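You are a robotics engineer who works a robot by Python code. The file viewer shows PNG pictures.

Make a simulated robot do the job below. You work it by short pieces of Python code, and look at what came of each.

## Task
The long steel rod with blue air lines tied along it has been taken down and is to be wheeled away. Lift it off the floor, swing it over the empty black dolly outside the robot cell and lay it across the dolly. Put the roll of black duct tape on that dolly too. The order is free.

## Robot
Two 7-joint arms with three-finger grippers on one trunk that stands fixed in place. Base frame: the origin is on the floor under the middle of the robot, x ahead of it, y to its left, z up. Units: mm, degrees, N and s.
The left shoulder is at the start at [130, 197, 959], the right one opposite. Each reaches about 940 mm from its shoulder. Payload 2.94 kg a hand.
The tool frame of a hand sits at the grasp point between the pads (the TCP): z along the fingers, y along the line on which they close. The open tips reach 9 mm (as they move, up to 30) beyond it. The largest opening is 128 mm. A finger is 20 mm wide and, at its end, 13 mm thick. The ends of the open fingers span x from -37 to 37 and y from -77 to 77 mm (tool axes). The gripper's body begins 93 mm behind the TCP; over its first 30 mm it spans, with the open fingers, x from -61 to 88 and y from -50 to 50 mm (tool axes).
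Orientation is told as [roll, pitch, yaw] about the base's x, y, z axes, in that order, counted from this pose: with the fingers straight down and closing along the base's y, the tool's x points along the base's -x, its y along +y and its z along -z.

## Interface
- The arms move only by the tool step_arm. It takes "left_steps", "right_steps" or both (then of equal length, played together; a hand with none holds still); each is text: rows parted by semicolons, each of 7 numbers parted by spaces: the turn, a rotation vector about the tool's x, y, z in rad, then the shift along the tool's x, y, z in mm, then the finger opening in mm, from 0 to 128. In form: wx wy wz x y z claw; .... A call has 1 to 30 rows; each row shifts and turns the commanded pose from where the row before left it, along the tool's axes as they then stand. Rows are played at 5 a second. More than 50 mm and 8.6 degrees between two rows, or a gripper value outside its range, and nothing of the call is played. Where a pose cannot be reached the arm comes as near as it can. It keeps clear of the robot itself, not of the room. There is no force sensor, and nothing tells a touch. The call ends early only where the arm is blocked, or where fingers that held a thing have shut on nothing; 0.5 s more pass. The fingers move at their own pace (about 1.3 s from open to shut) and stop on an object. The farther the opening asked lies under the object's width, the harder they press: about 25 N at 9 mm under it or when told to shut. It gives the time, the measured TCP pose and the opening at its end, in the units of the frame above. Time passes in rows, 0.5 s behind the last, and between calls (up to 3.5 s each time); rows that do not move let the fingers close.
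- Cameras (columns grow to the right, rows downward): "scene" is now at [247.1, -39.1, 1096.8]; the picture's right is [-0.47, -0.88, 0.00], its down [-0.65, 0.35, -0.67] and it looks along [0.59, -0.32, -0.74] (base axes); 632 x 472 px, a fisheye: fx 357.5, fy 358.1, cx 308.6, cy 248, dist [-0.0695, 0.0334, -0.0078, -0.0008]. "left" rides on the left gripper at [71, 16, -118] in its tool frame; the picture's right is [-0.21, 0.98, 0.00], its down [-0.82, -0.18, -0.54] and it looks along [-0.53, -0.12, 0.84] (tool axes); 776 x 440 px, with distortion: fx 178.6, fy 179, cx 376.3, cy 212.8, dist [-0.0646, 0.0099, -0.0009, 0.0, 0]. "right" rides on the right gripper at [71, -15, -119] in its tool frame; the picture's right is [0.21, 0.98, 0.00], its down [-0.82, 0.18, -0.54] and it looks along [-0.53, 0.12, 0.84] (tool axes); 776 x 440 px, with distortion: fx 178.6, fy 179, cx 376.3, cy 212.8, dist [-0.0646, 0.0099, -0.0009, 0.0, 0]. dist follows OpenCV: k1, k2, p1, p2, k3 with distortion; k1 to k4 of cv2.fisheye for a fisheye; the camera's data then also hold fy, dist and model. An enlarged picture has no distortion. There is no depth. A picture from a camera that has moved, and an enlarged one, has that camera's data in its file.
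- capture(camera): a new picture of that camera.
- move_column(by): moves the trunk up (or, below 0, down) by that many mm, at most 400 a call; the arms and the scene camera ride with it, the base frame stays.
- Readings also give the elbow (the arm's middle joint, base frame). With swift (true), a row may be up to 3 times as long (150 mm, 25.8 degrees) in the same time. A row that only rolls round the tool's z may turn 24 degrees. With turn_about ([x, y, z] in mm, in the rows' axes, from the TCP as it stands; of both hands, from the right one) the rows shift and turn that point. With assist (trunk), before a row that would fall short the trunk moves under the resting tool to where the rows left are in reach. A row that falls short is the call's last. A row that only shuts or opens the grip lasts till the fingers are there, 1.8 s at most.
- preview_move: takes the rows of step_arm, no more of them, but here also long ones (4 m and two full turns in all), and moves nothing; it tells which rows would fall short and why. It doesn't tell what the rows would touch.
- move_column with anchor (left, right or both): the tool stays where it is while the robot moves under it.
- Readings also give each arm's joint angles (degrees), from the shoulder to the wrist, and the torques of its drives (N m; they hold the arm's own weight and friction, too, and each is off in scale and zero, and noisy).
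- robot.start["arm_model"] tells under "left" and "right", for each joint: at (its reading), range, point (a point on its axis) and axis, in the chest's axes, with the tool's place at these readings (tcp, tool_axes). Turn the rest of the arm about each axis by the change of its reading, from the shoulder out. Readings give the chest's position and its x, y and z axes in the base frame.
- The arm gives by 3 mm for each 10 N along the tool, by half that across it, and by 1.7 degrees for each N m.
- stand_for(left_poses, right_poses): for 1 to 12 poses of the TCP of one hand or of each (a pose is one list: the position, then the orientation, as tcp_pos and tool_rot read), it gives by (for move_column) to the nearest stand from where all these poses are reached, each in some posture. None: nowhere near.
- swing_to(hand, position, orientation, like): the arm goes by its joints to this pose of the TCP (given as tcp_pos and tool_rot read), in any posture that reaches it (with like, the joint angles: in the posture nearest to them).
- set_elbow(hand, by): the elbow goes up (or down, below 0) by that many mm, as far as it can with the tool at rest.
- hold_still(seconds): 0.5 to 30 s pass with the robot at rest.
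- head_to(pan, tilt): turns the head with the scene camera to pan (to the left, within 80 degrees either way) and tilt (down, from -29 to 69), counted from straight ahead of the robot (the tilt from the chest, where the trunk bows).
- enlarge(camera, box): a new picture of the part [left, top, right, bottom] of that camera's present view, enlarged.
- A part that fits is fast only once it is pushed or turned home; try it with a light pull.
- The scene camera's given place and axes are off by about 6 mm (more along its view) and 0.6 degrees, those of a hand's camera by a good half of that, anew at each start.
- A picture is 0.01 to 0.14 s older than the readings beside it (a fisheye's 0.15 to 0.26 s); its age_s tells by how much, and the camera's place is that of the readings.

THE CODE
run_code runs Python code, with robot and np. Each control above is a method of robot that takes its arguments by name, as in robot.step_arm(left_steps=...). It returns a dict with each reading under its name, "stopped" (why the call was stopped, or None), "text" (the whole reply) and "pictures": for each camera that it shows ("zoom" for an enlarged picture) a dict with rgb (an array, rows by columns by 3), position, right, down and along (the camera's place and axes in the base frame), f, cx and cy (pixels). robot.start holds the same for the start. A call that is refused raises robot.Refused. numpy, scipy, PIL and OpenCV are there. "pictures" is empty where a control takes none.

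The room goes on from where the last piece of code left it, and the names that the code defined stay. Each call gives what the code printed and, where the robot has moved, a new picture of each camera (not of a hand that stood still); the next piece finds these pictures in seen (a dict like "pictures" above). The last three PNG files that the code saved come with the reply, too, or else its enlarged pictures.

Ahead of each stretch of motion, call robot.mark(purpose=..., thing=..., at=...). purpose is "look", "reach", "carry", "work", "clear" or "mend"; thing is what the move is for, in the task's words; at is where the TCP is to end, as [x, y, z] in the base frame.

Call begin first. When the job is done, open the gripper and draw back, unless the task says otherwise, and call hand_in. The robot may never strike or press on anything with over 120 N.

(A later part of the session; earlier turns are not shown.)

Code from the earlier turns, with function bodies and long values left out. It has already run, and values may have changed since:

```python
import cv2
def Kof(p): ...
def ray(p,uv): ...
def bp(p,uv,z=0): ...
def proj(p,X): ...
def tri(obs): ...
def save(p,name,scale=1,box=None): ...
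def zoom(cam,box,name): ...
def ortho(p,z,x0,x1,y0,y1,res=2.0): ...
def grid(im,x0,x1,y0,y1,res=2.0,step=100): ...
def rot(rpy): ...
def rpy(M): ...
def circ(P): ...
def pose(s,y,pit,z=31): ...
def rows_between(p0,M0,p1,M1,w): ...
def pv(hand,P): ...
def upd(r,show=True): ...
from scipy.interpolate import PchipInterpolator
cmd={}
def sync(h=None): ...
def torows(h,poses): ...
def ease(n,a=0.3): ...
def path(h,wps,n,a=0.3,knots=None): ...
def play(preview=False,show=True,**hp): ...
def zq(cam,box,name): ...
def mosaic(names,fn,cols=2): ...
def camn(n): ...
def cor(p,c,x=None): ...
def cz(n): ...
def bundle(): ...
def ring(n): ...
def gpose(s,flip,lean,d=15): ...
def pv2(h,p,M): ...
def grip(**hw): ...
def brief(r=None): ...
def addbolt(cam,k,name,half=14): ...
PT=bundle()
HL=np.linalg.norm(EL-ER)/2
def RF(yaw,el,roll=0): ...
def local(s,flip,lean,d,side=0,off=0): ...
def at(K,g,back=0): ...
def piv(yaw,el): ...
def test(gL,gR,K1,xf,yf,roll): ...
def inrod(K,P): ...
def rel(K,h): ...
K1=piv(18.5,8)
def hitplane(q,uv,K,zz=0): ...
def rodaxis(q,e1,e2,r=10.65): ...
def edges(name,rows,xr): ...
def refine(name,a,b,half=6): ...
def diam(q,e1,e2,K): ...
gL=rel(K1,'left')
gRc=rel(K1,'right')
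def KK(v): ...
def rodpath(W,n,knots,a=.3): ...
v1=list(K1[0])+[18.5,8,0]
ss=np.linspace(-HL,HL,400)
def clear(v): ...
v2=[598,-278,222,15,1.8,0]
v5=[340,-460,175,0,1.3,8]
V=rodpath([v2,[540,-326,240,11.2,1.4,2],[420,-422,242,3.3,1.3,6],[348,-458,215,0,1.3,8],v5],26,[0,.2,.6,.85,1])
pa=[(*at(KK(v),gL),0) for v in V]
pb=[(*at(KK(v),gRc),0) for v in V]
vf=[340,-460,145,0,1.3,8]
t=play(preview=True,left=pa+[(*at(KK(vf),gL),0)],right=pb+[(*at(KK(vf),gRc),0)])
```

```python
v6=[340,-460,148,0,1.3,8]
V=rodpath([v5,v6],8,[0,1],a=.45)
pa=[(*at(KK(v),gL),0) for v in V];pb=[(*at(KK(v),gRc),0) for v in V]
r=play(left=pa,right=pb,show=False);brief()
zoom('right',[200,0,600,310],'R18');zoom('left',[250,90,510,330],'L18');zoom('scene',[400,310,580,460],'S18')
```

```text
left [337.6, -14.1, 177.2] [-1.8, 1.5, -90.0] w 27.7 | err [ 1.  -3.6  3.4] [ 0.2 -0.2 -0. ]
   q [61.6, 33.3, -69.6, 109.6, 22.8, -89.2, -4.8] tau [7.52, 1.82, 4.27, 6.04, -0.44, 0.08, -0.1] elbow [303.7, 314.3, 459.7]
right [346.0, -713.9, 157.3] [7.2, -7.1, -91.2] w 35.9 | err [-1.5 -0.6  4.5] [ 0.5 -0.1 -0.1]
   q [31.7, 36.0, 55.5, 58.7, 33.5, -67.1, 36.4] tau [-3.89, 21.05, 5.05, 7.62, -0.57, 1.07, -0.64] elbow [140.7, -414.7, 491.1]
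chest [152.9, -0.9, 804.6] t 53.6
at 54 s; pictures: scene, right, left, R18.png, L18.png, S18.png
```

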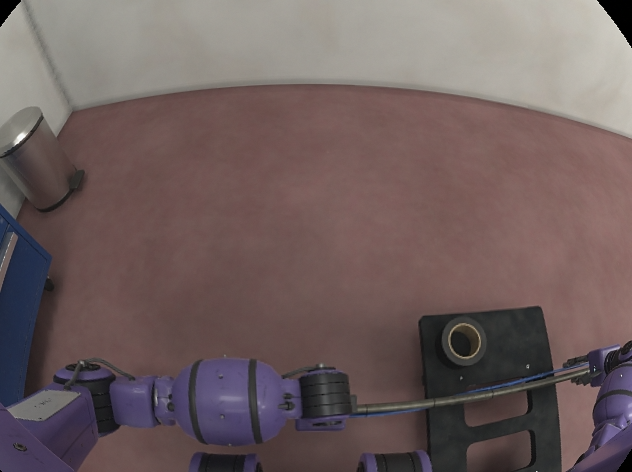

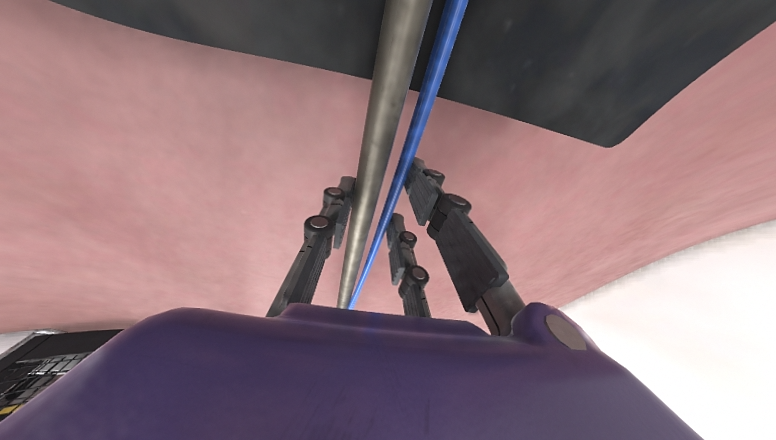

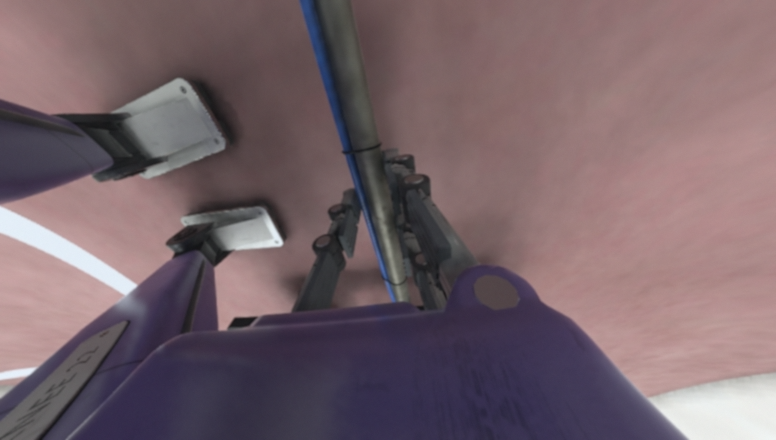

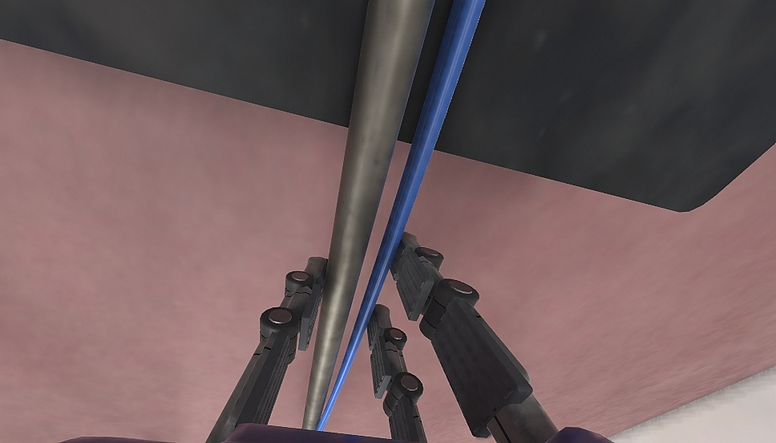

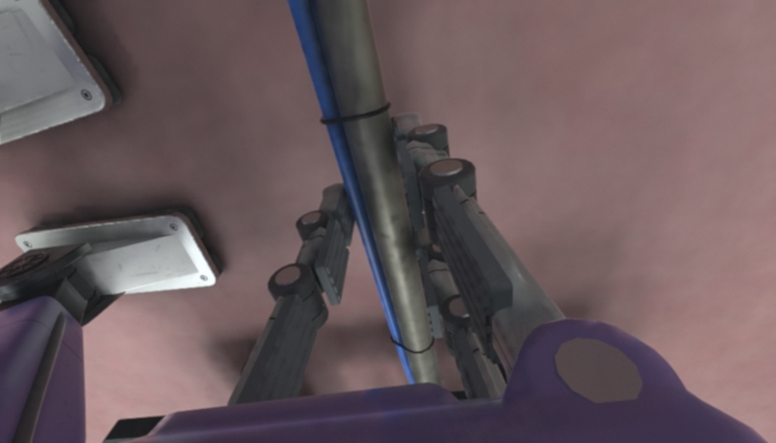

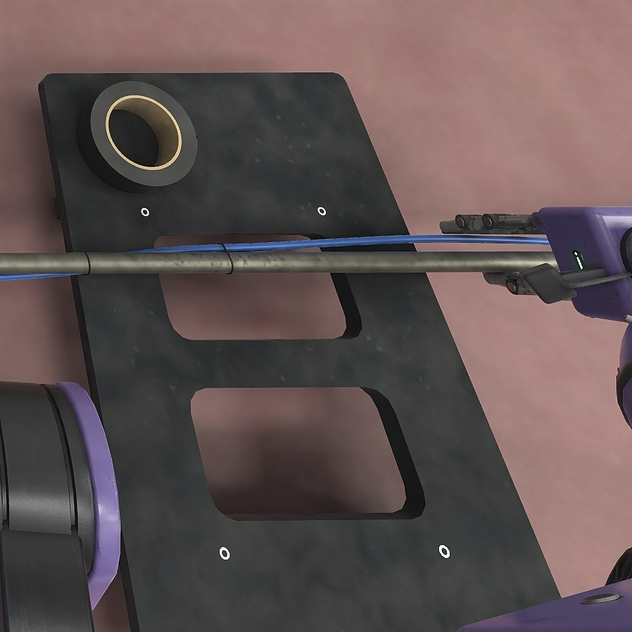

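```python
robot.mark(purpose="clear",thing="steel rod on the dolly",at=[345,-700,300])
r=grip(left=72,right=80);brief()
zoom('right',[200,0,600,310],'R19');zoom('left',[250,90,510,330],'L19');zoom('scene',[400,310,580,460],'S19')
```

```text
left [337.5, -11.0, 169.8] [-1.9, 1.6, -90.0] w 72.4 | err [ 0.9 -0.5 -4. ] [ 0.3 -0.1 -0. ]
   q [61.4, 33.3, -69.7, 108.5, 22.7, -88.1, -5.2] tau [7.57, 0.63, 4.18, 8.64, -0.03, -0.08, -0.05] elbow [305.4, 313.3, 459.4]
right [345.9, -714.5, 153.2] [7.2, -7.5, -90.9] w 80.4 | err [-1.6 -1.2  0.4] [ 0.1 -0.1  0.2]
   q [31.8, 35.8, 55.2, 58.3, 33.3, -66.3, 36.0] tau [-2.69, 17.87, 3.95, 6.25, 0.19, 0.31, 0.13] elbow [141.3, -416.4, 488.2]
chest [153.1, -0.8, 804.5] t 54.7
at 55 s; pictures: scene, right, left, R19.png, L19.png, S19.png
```

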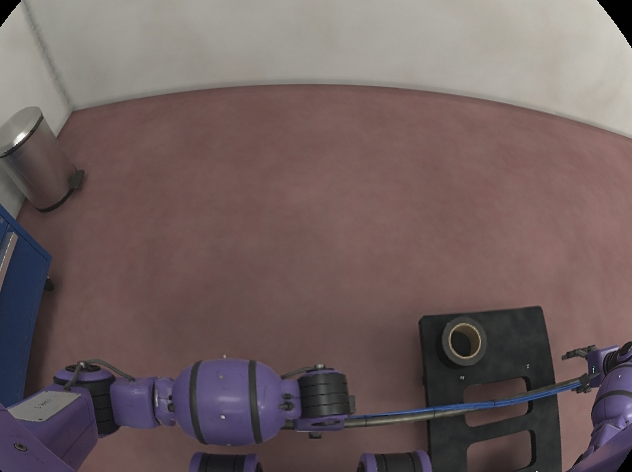

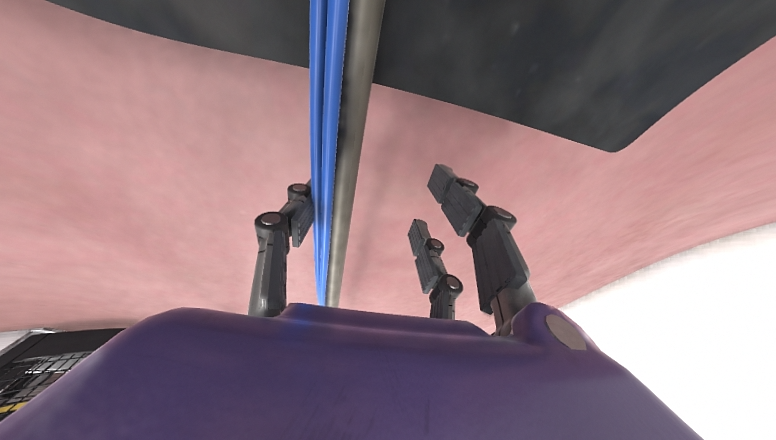

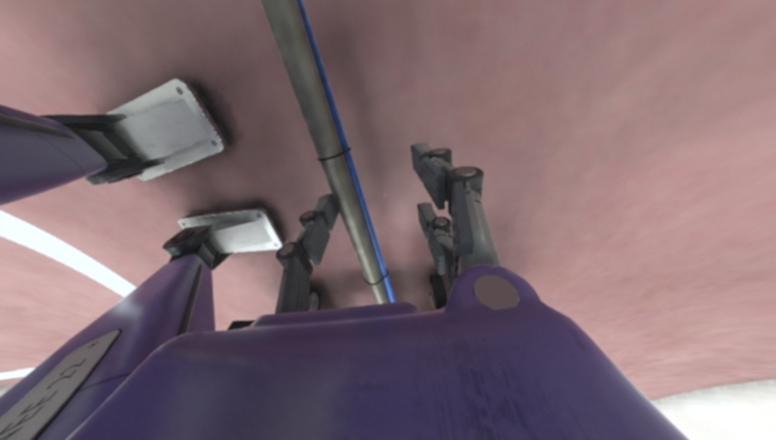

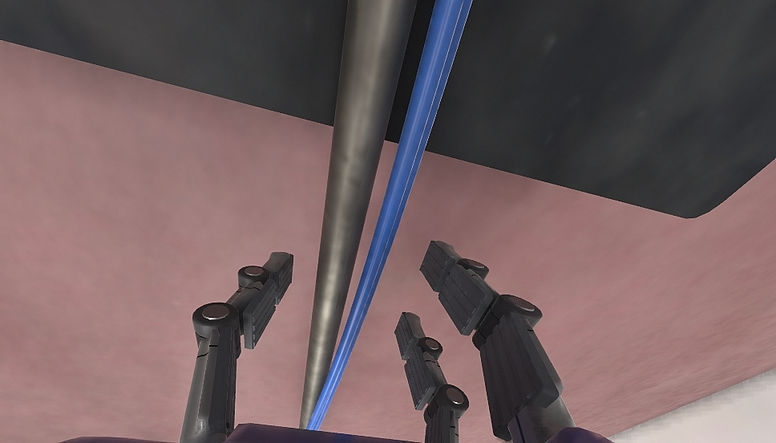

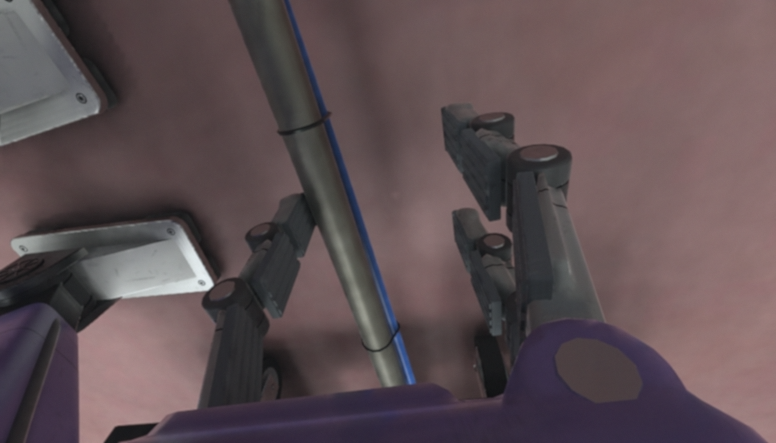

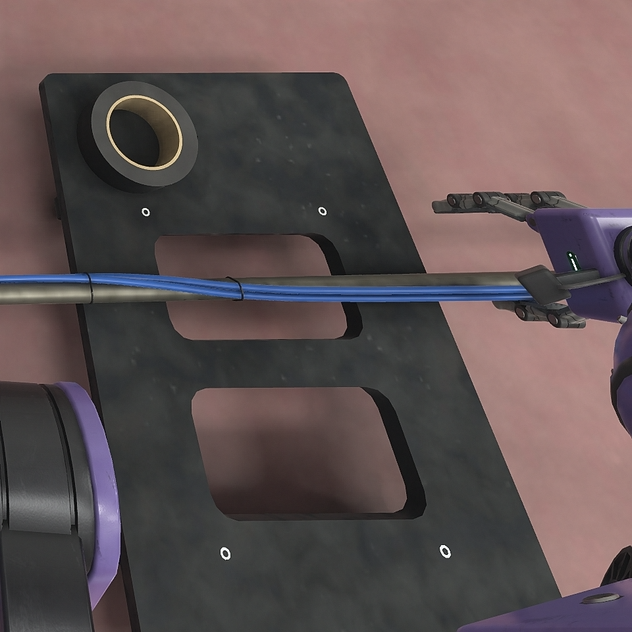

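```python
zoom('right',[200,0,600,310],'R20');zoom('left',[250,90,510,330],'L20');zoom('scene',[400,310,580,460],'S20')
```

```text
at 55 s; pictures: R20.png, L20.png, S20.png
```

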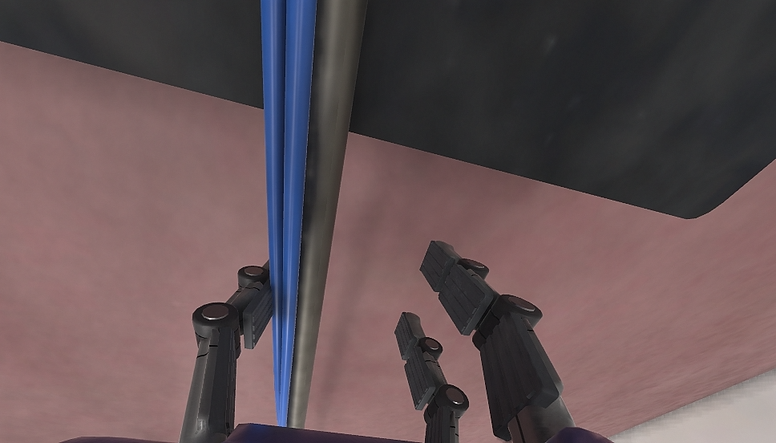

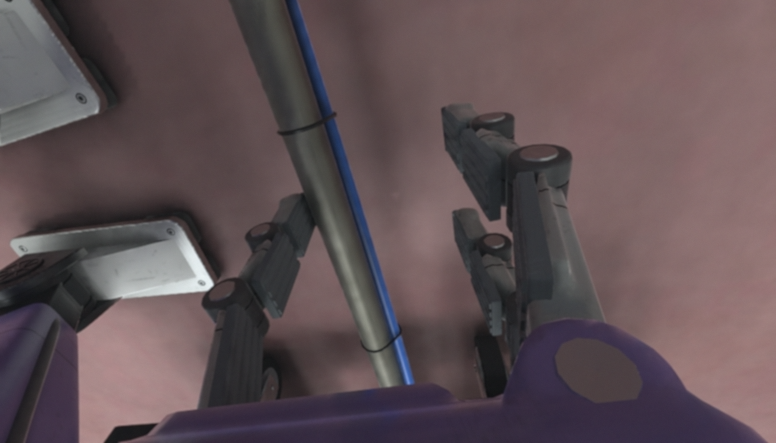

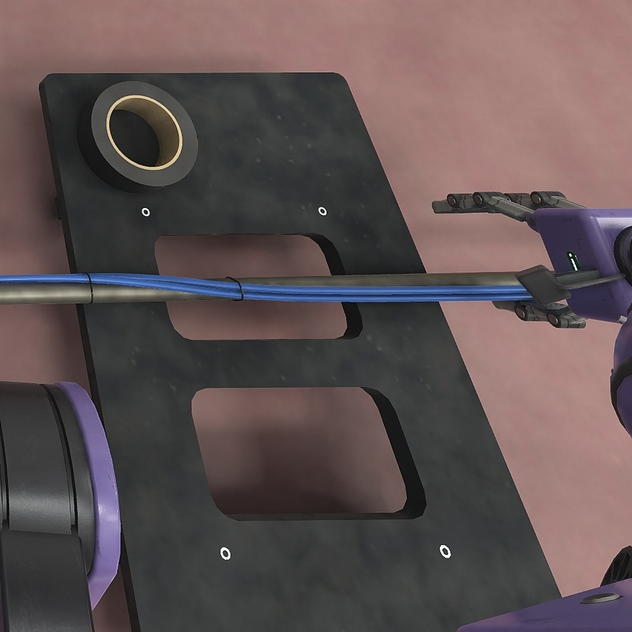

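```python
pa=[(cmd['left'][0],cmd['left'][1],w) for w in np.linspace(72,120,7)[1:]]
pb=[(cmd['right'][0],cmd['right'][1],w) for w in np.linspace(80,128,7)[1:]]
for i in range(6):
    pa[i]=(pa[i][0]+[0,0,0.5*(i+1)],pa[i][1],pa[i][2]);pb[i]=(pb[i][0]+[-1.0*(i+1),0,0.5*(i+1)],pb[i][1],pb[i][2])
bak={h:list(cmd[h]) for h in cmd}
cmd['left']=list(pa[-1]);cmd['right']=list(pb[-1])
pa+=path('left',[(cmd['left'][0]+[3,3,45],cmd['left'][1],120),([410,90,320],cmd['left'][1],120)],12,knots=[0,.28,1])
pb+=path('right',[(cmd['right'][0]+[-2,3,50],cmd['right'][1],128),([345,-700,310],cmd['right'][1],128)],12,knots=[0,.3,1])
cmd.update(bak)
t=play(preview=True,left=pa,right=pb)
if 'short' not in t:
    r=play(left=pa,right=pb,show=False);brief()
```

```text
left max step [26.8  0. ]
right max step [17.3  0. ]
every row is in reach
left [411.7, 86.9, 317.3] [-1.8, 1.5, -89.9] w 120.4 | err [ 1.7 -3.1 -2.7] [ 0.2 -0.2  0.1]
   q [65.5, 52.7, -53.6, 131.8, 42.2, -99.4, -8.6] tau [9.73, 6.74, 6.39, 6.95, -0.09, -0.14, -0.01] elbow [347.3, 407.9, 535.1]
right [343.6, -700.4, 309.3] [7.2, -7.5, -90.9] w 128.2 | err [-1.4 -0.4 -0.7] [ 0.1 -0.1  0.2]
   q [23.0, 35.7, 61.4, 87.7, 37.1, -89.7, 46.2] tau [-4.26, 17.51, 6.53, 6.16, 0.13, 0.42, 0.04] elbow [87.4, -423.8, 509.6]
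chest [153.1, -0.8, 804.1] t 59.5
at 59 s; pictures: scene, right, left
```

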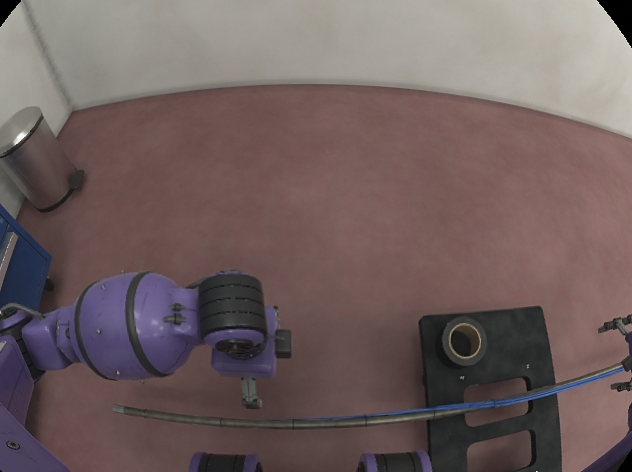

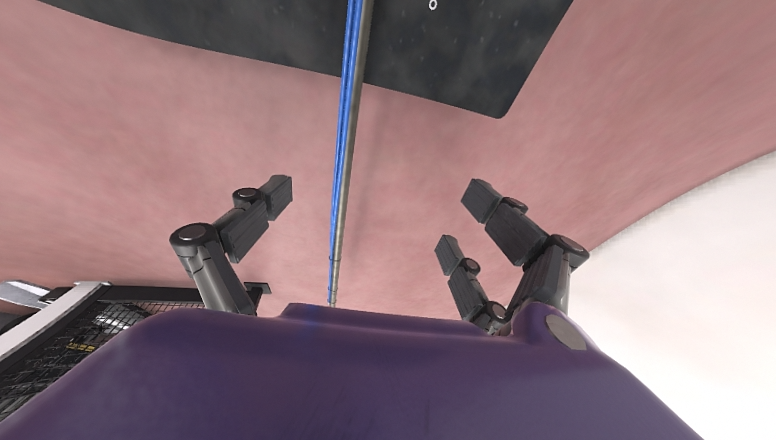

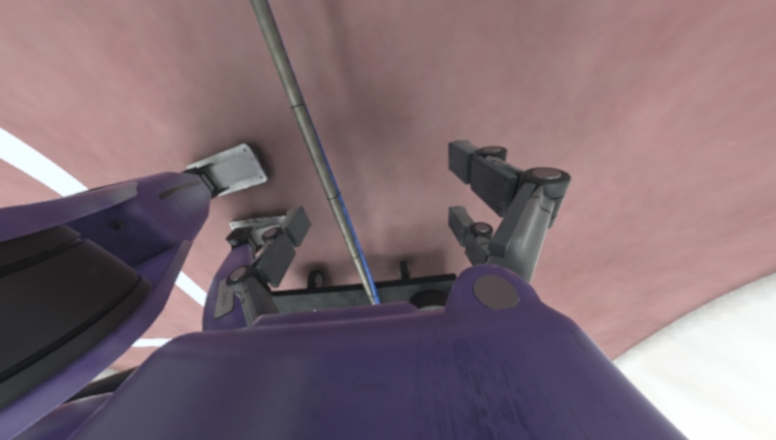

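```python
a=zq('scene',[400,310,580,460],'S21');a2=zq('right',[290,0,420,110],'R21')
upd(robot.hold_still(seconds=3),False)
b=zoom('scene',[400,310,580,460],'S22');b2=zq('right',[290,0,420,110],'R22')
def bluec(p):
    im=p['rgb'].astype(int);v,u_=np.nonzero(im[...,2]-im[...,0]>60);return np.round([u_.mean(),v.mean()],2).tolist(),len(v)
print('lines before/after',bluec(a),bluec(b),bluec(a2),bluec(b2))
q=cz('S22');uv=ring('S22');P=bp(q,uv,186)
g=b['rgb'].min(2);nl,lab,stt,cen=cv2.connectedComponentsWithStats(cv2.dilate((g>190).astype(np.uint8),np.ones((3,3))))
print('bolts now',bp(q,cen[1:],137.9)[:,:2],'before',[PT[k][:2] for k in('B1','B2','B3','B4')])
print('tape',bp(q,[[145,132]],186))
SE=cor(robot.capture(camera='scene')['pictures']['scene'],'scene');LE=cor(robot.capture(camera='left')['pictures']['left'],'left');RE=cor(robot.capture(camera='right')['pictures']['right'],'right')
print('rod at z147: scene',bp(SE,[[113,408],[293,424],[620,368]],147),'left',bp(LE,[[297,105],[333,196]],147),'right',bp(RE,[[357,82],[335,257]],147))
zoom('left',[250,200,490,320],'L22');zoom('right',[220,200,440,325],'R23')
```

```text
lines before/after ([346.65, 288.64], 7730) ([346.69, 288.68], 7744) ([374.58, 208.51], 21051) ([374.29, 209.51], 20796)
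bolts now [[ 459.3 -903.6]
 [ 391.2 -352.9]
 [ 390.8 -549.6]
 [ 139.2 -247.3]
 [ 107.9 -549.9]
 [ 107.8 -352.9]] before [array([ 391.5, -351.2]), array([ 391.3, -548.4]), array([ 108.3, -351.5]), array([ 107.4, -549. ])]
tape [[ 466.7 -350.5  186. ]]
rod at z147: scene [[ 304.7  451.1  147. ]
 [ 311.9   30.5  147. ]
 [ 314.8 -923.5  147. ]] left [[306.7 185.5 147. ]
 [311.1  34.3 147. ]] right [[ 321.1 -635.8  147. ]
 [ 319.8 -998.4  147. ]]
at 62 s; pictures: scene, S22.png, L22.png, R23.png
```

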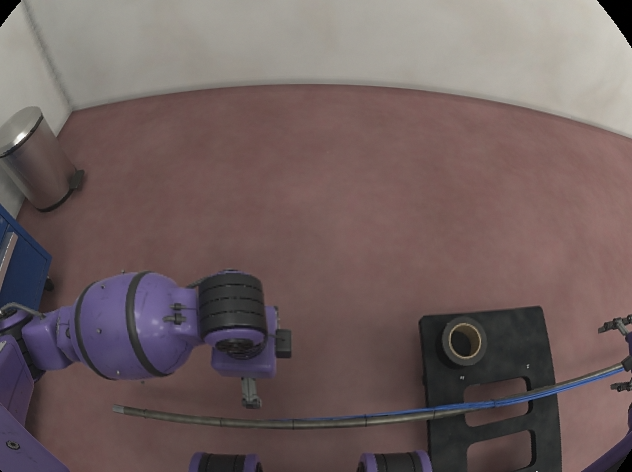

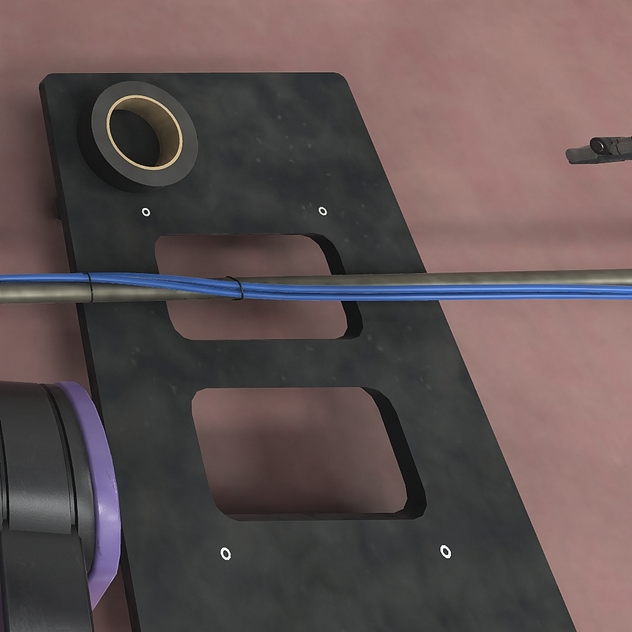

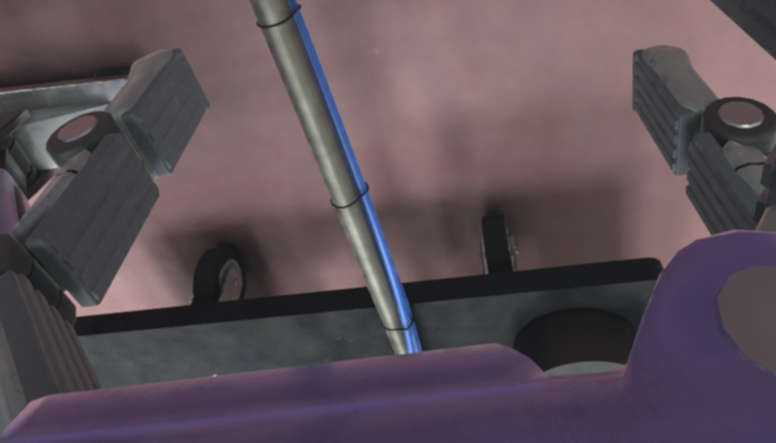

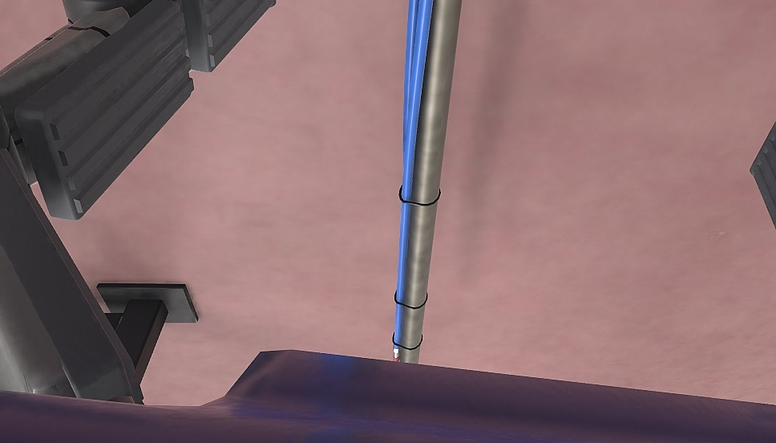

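Request:
hand_in()

```text
Handed in.
```

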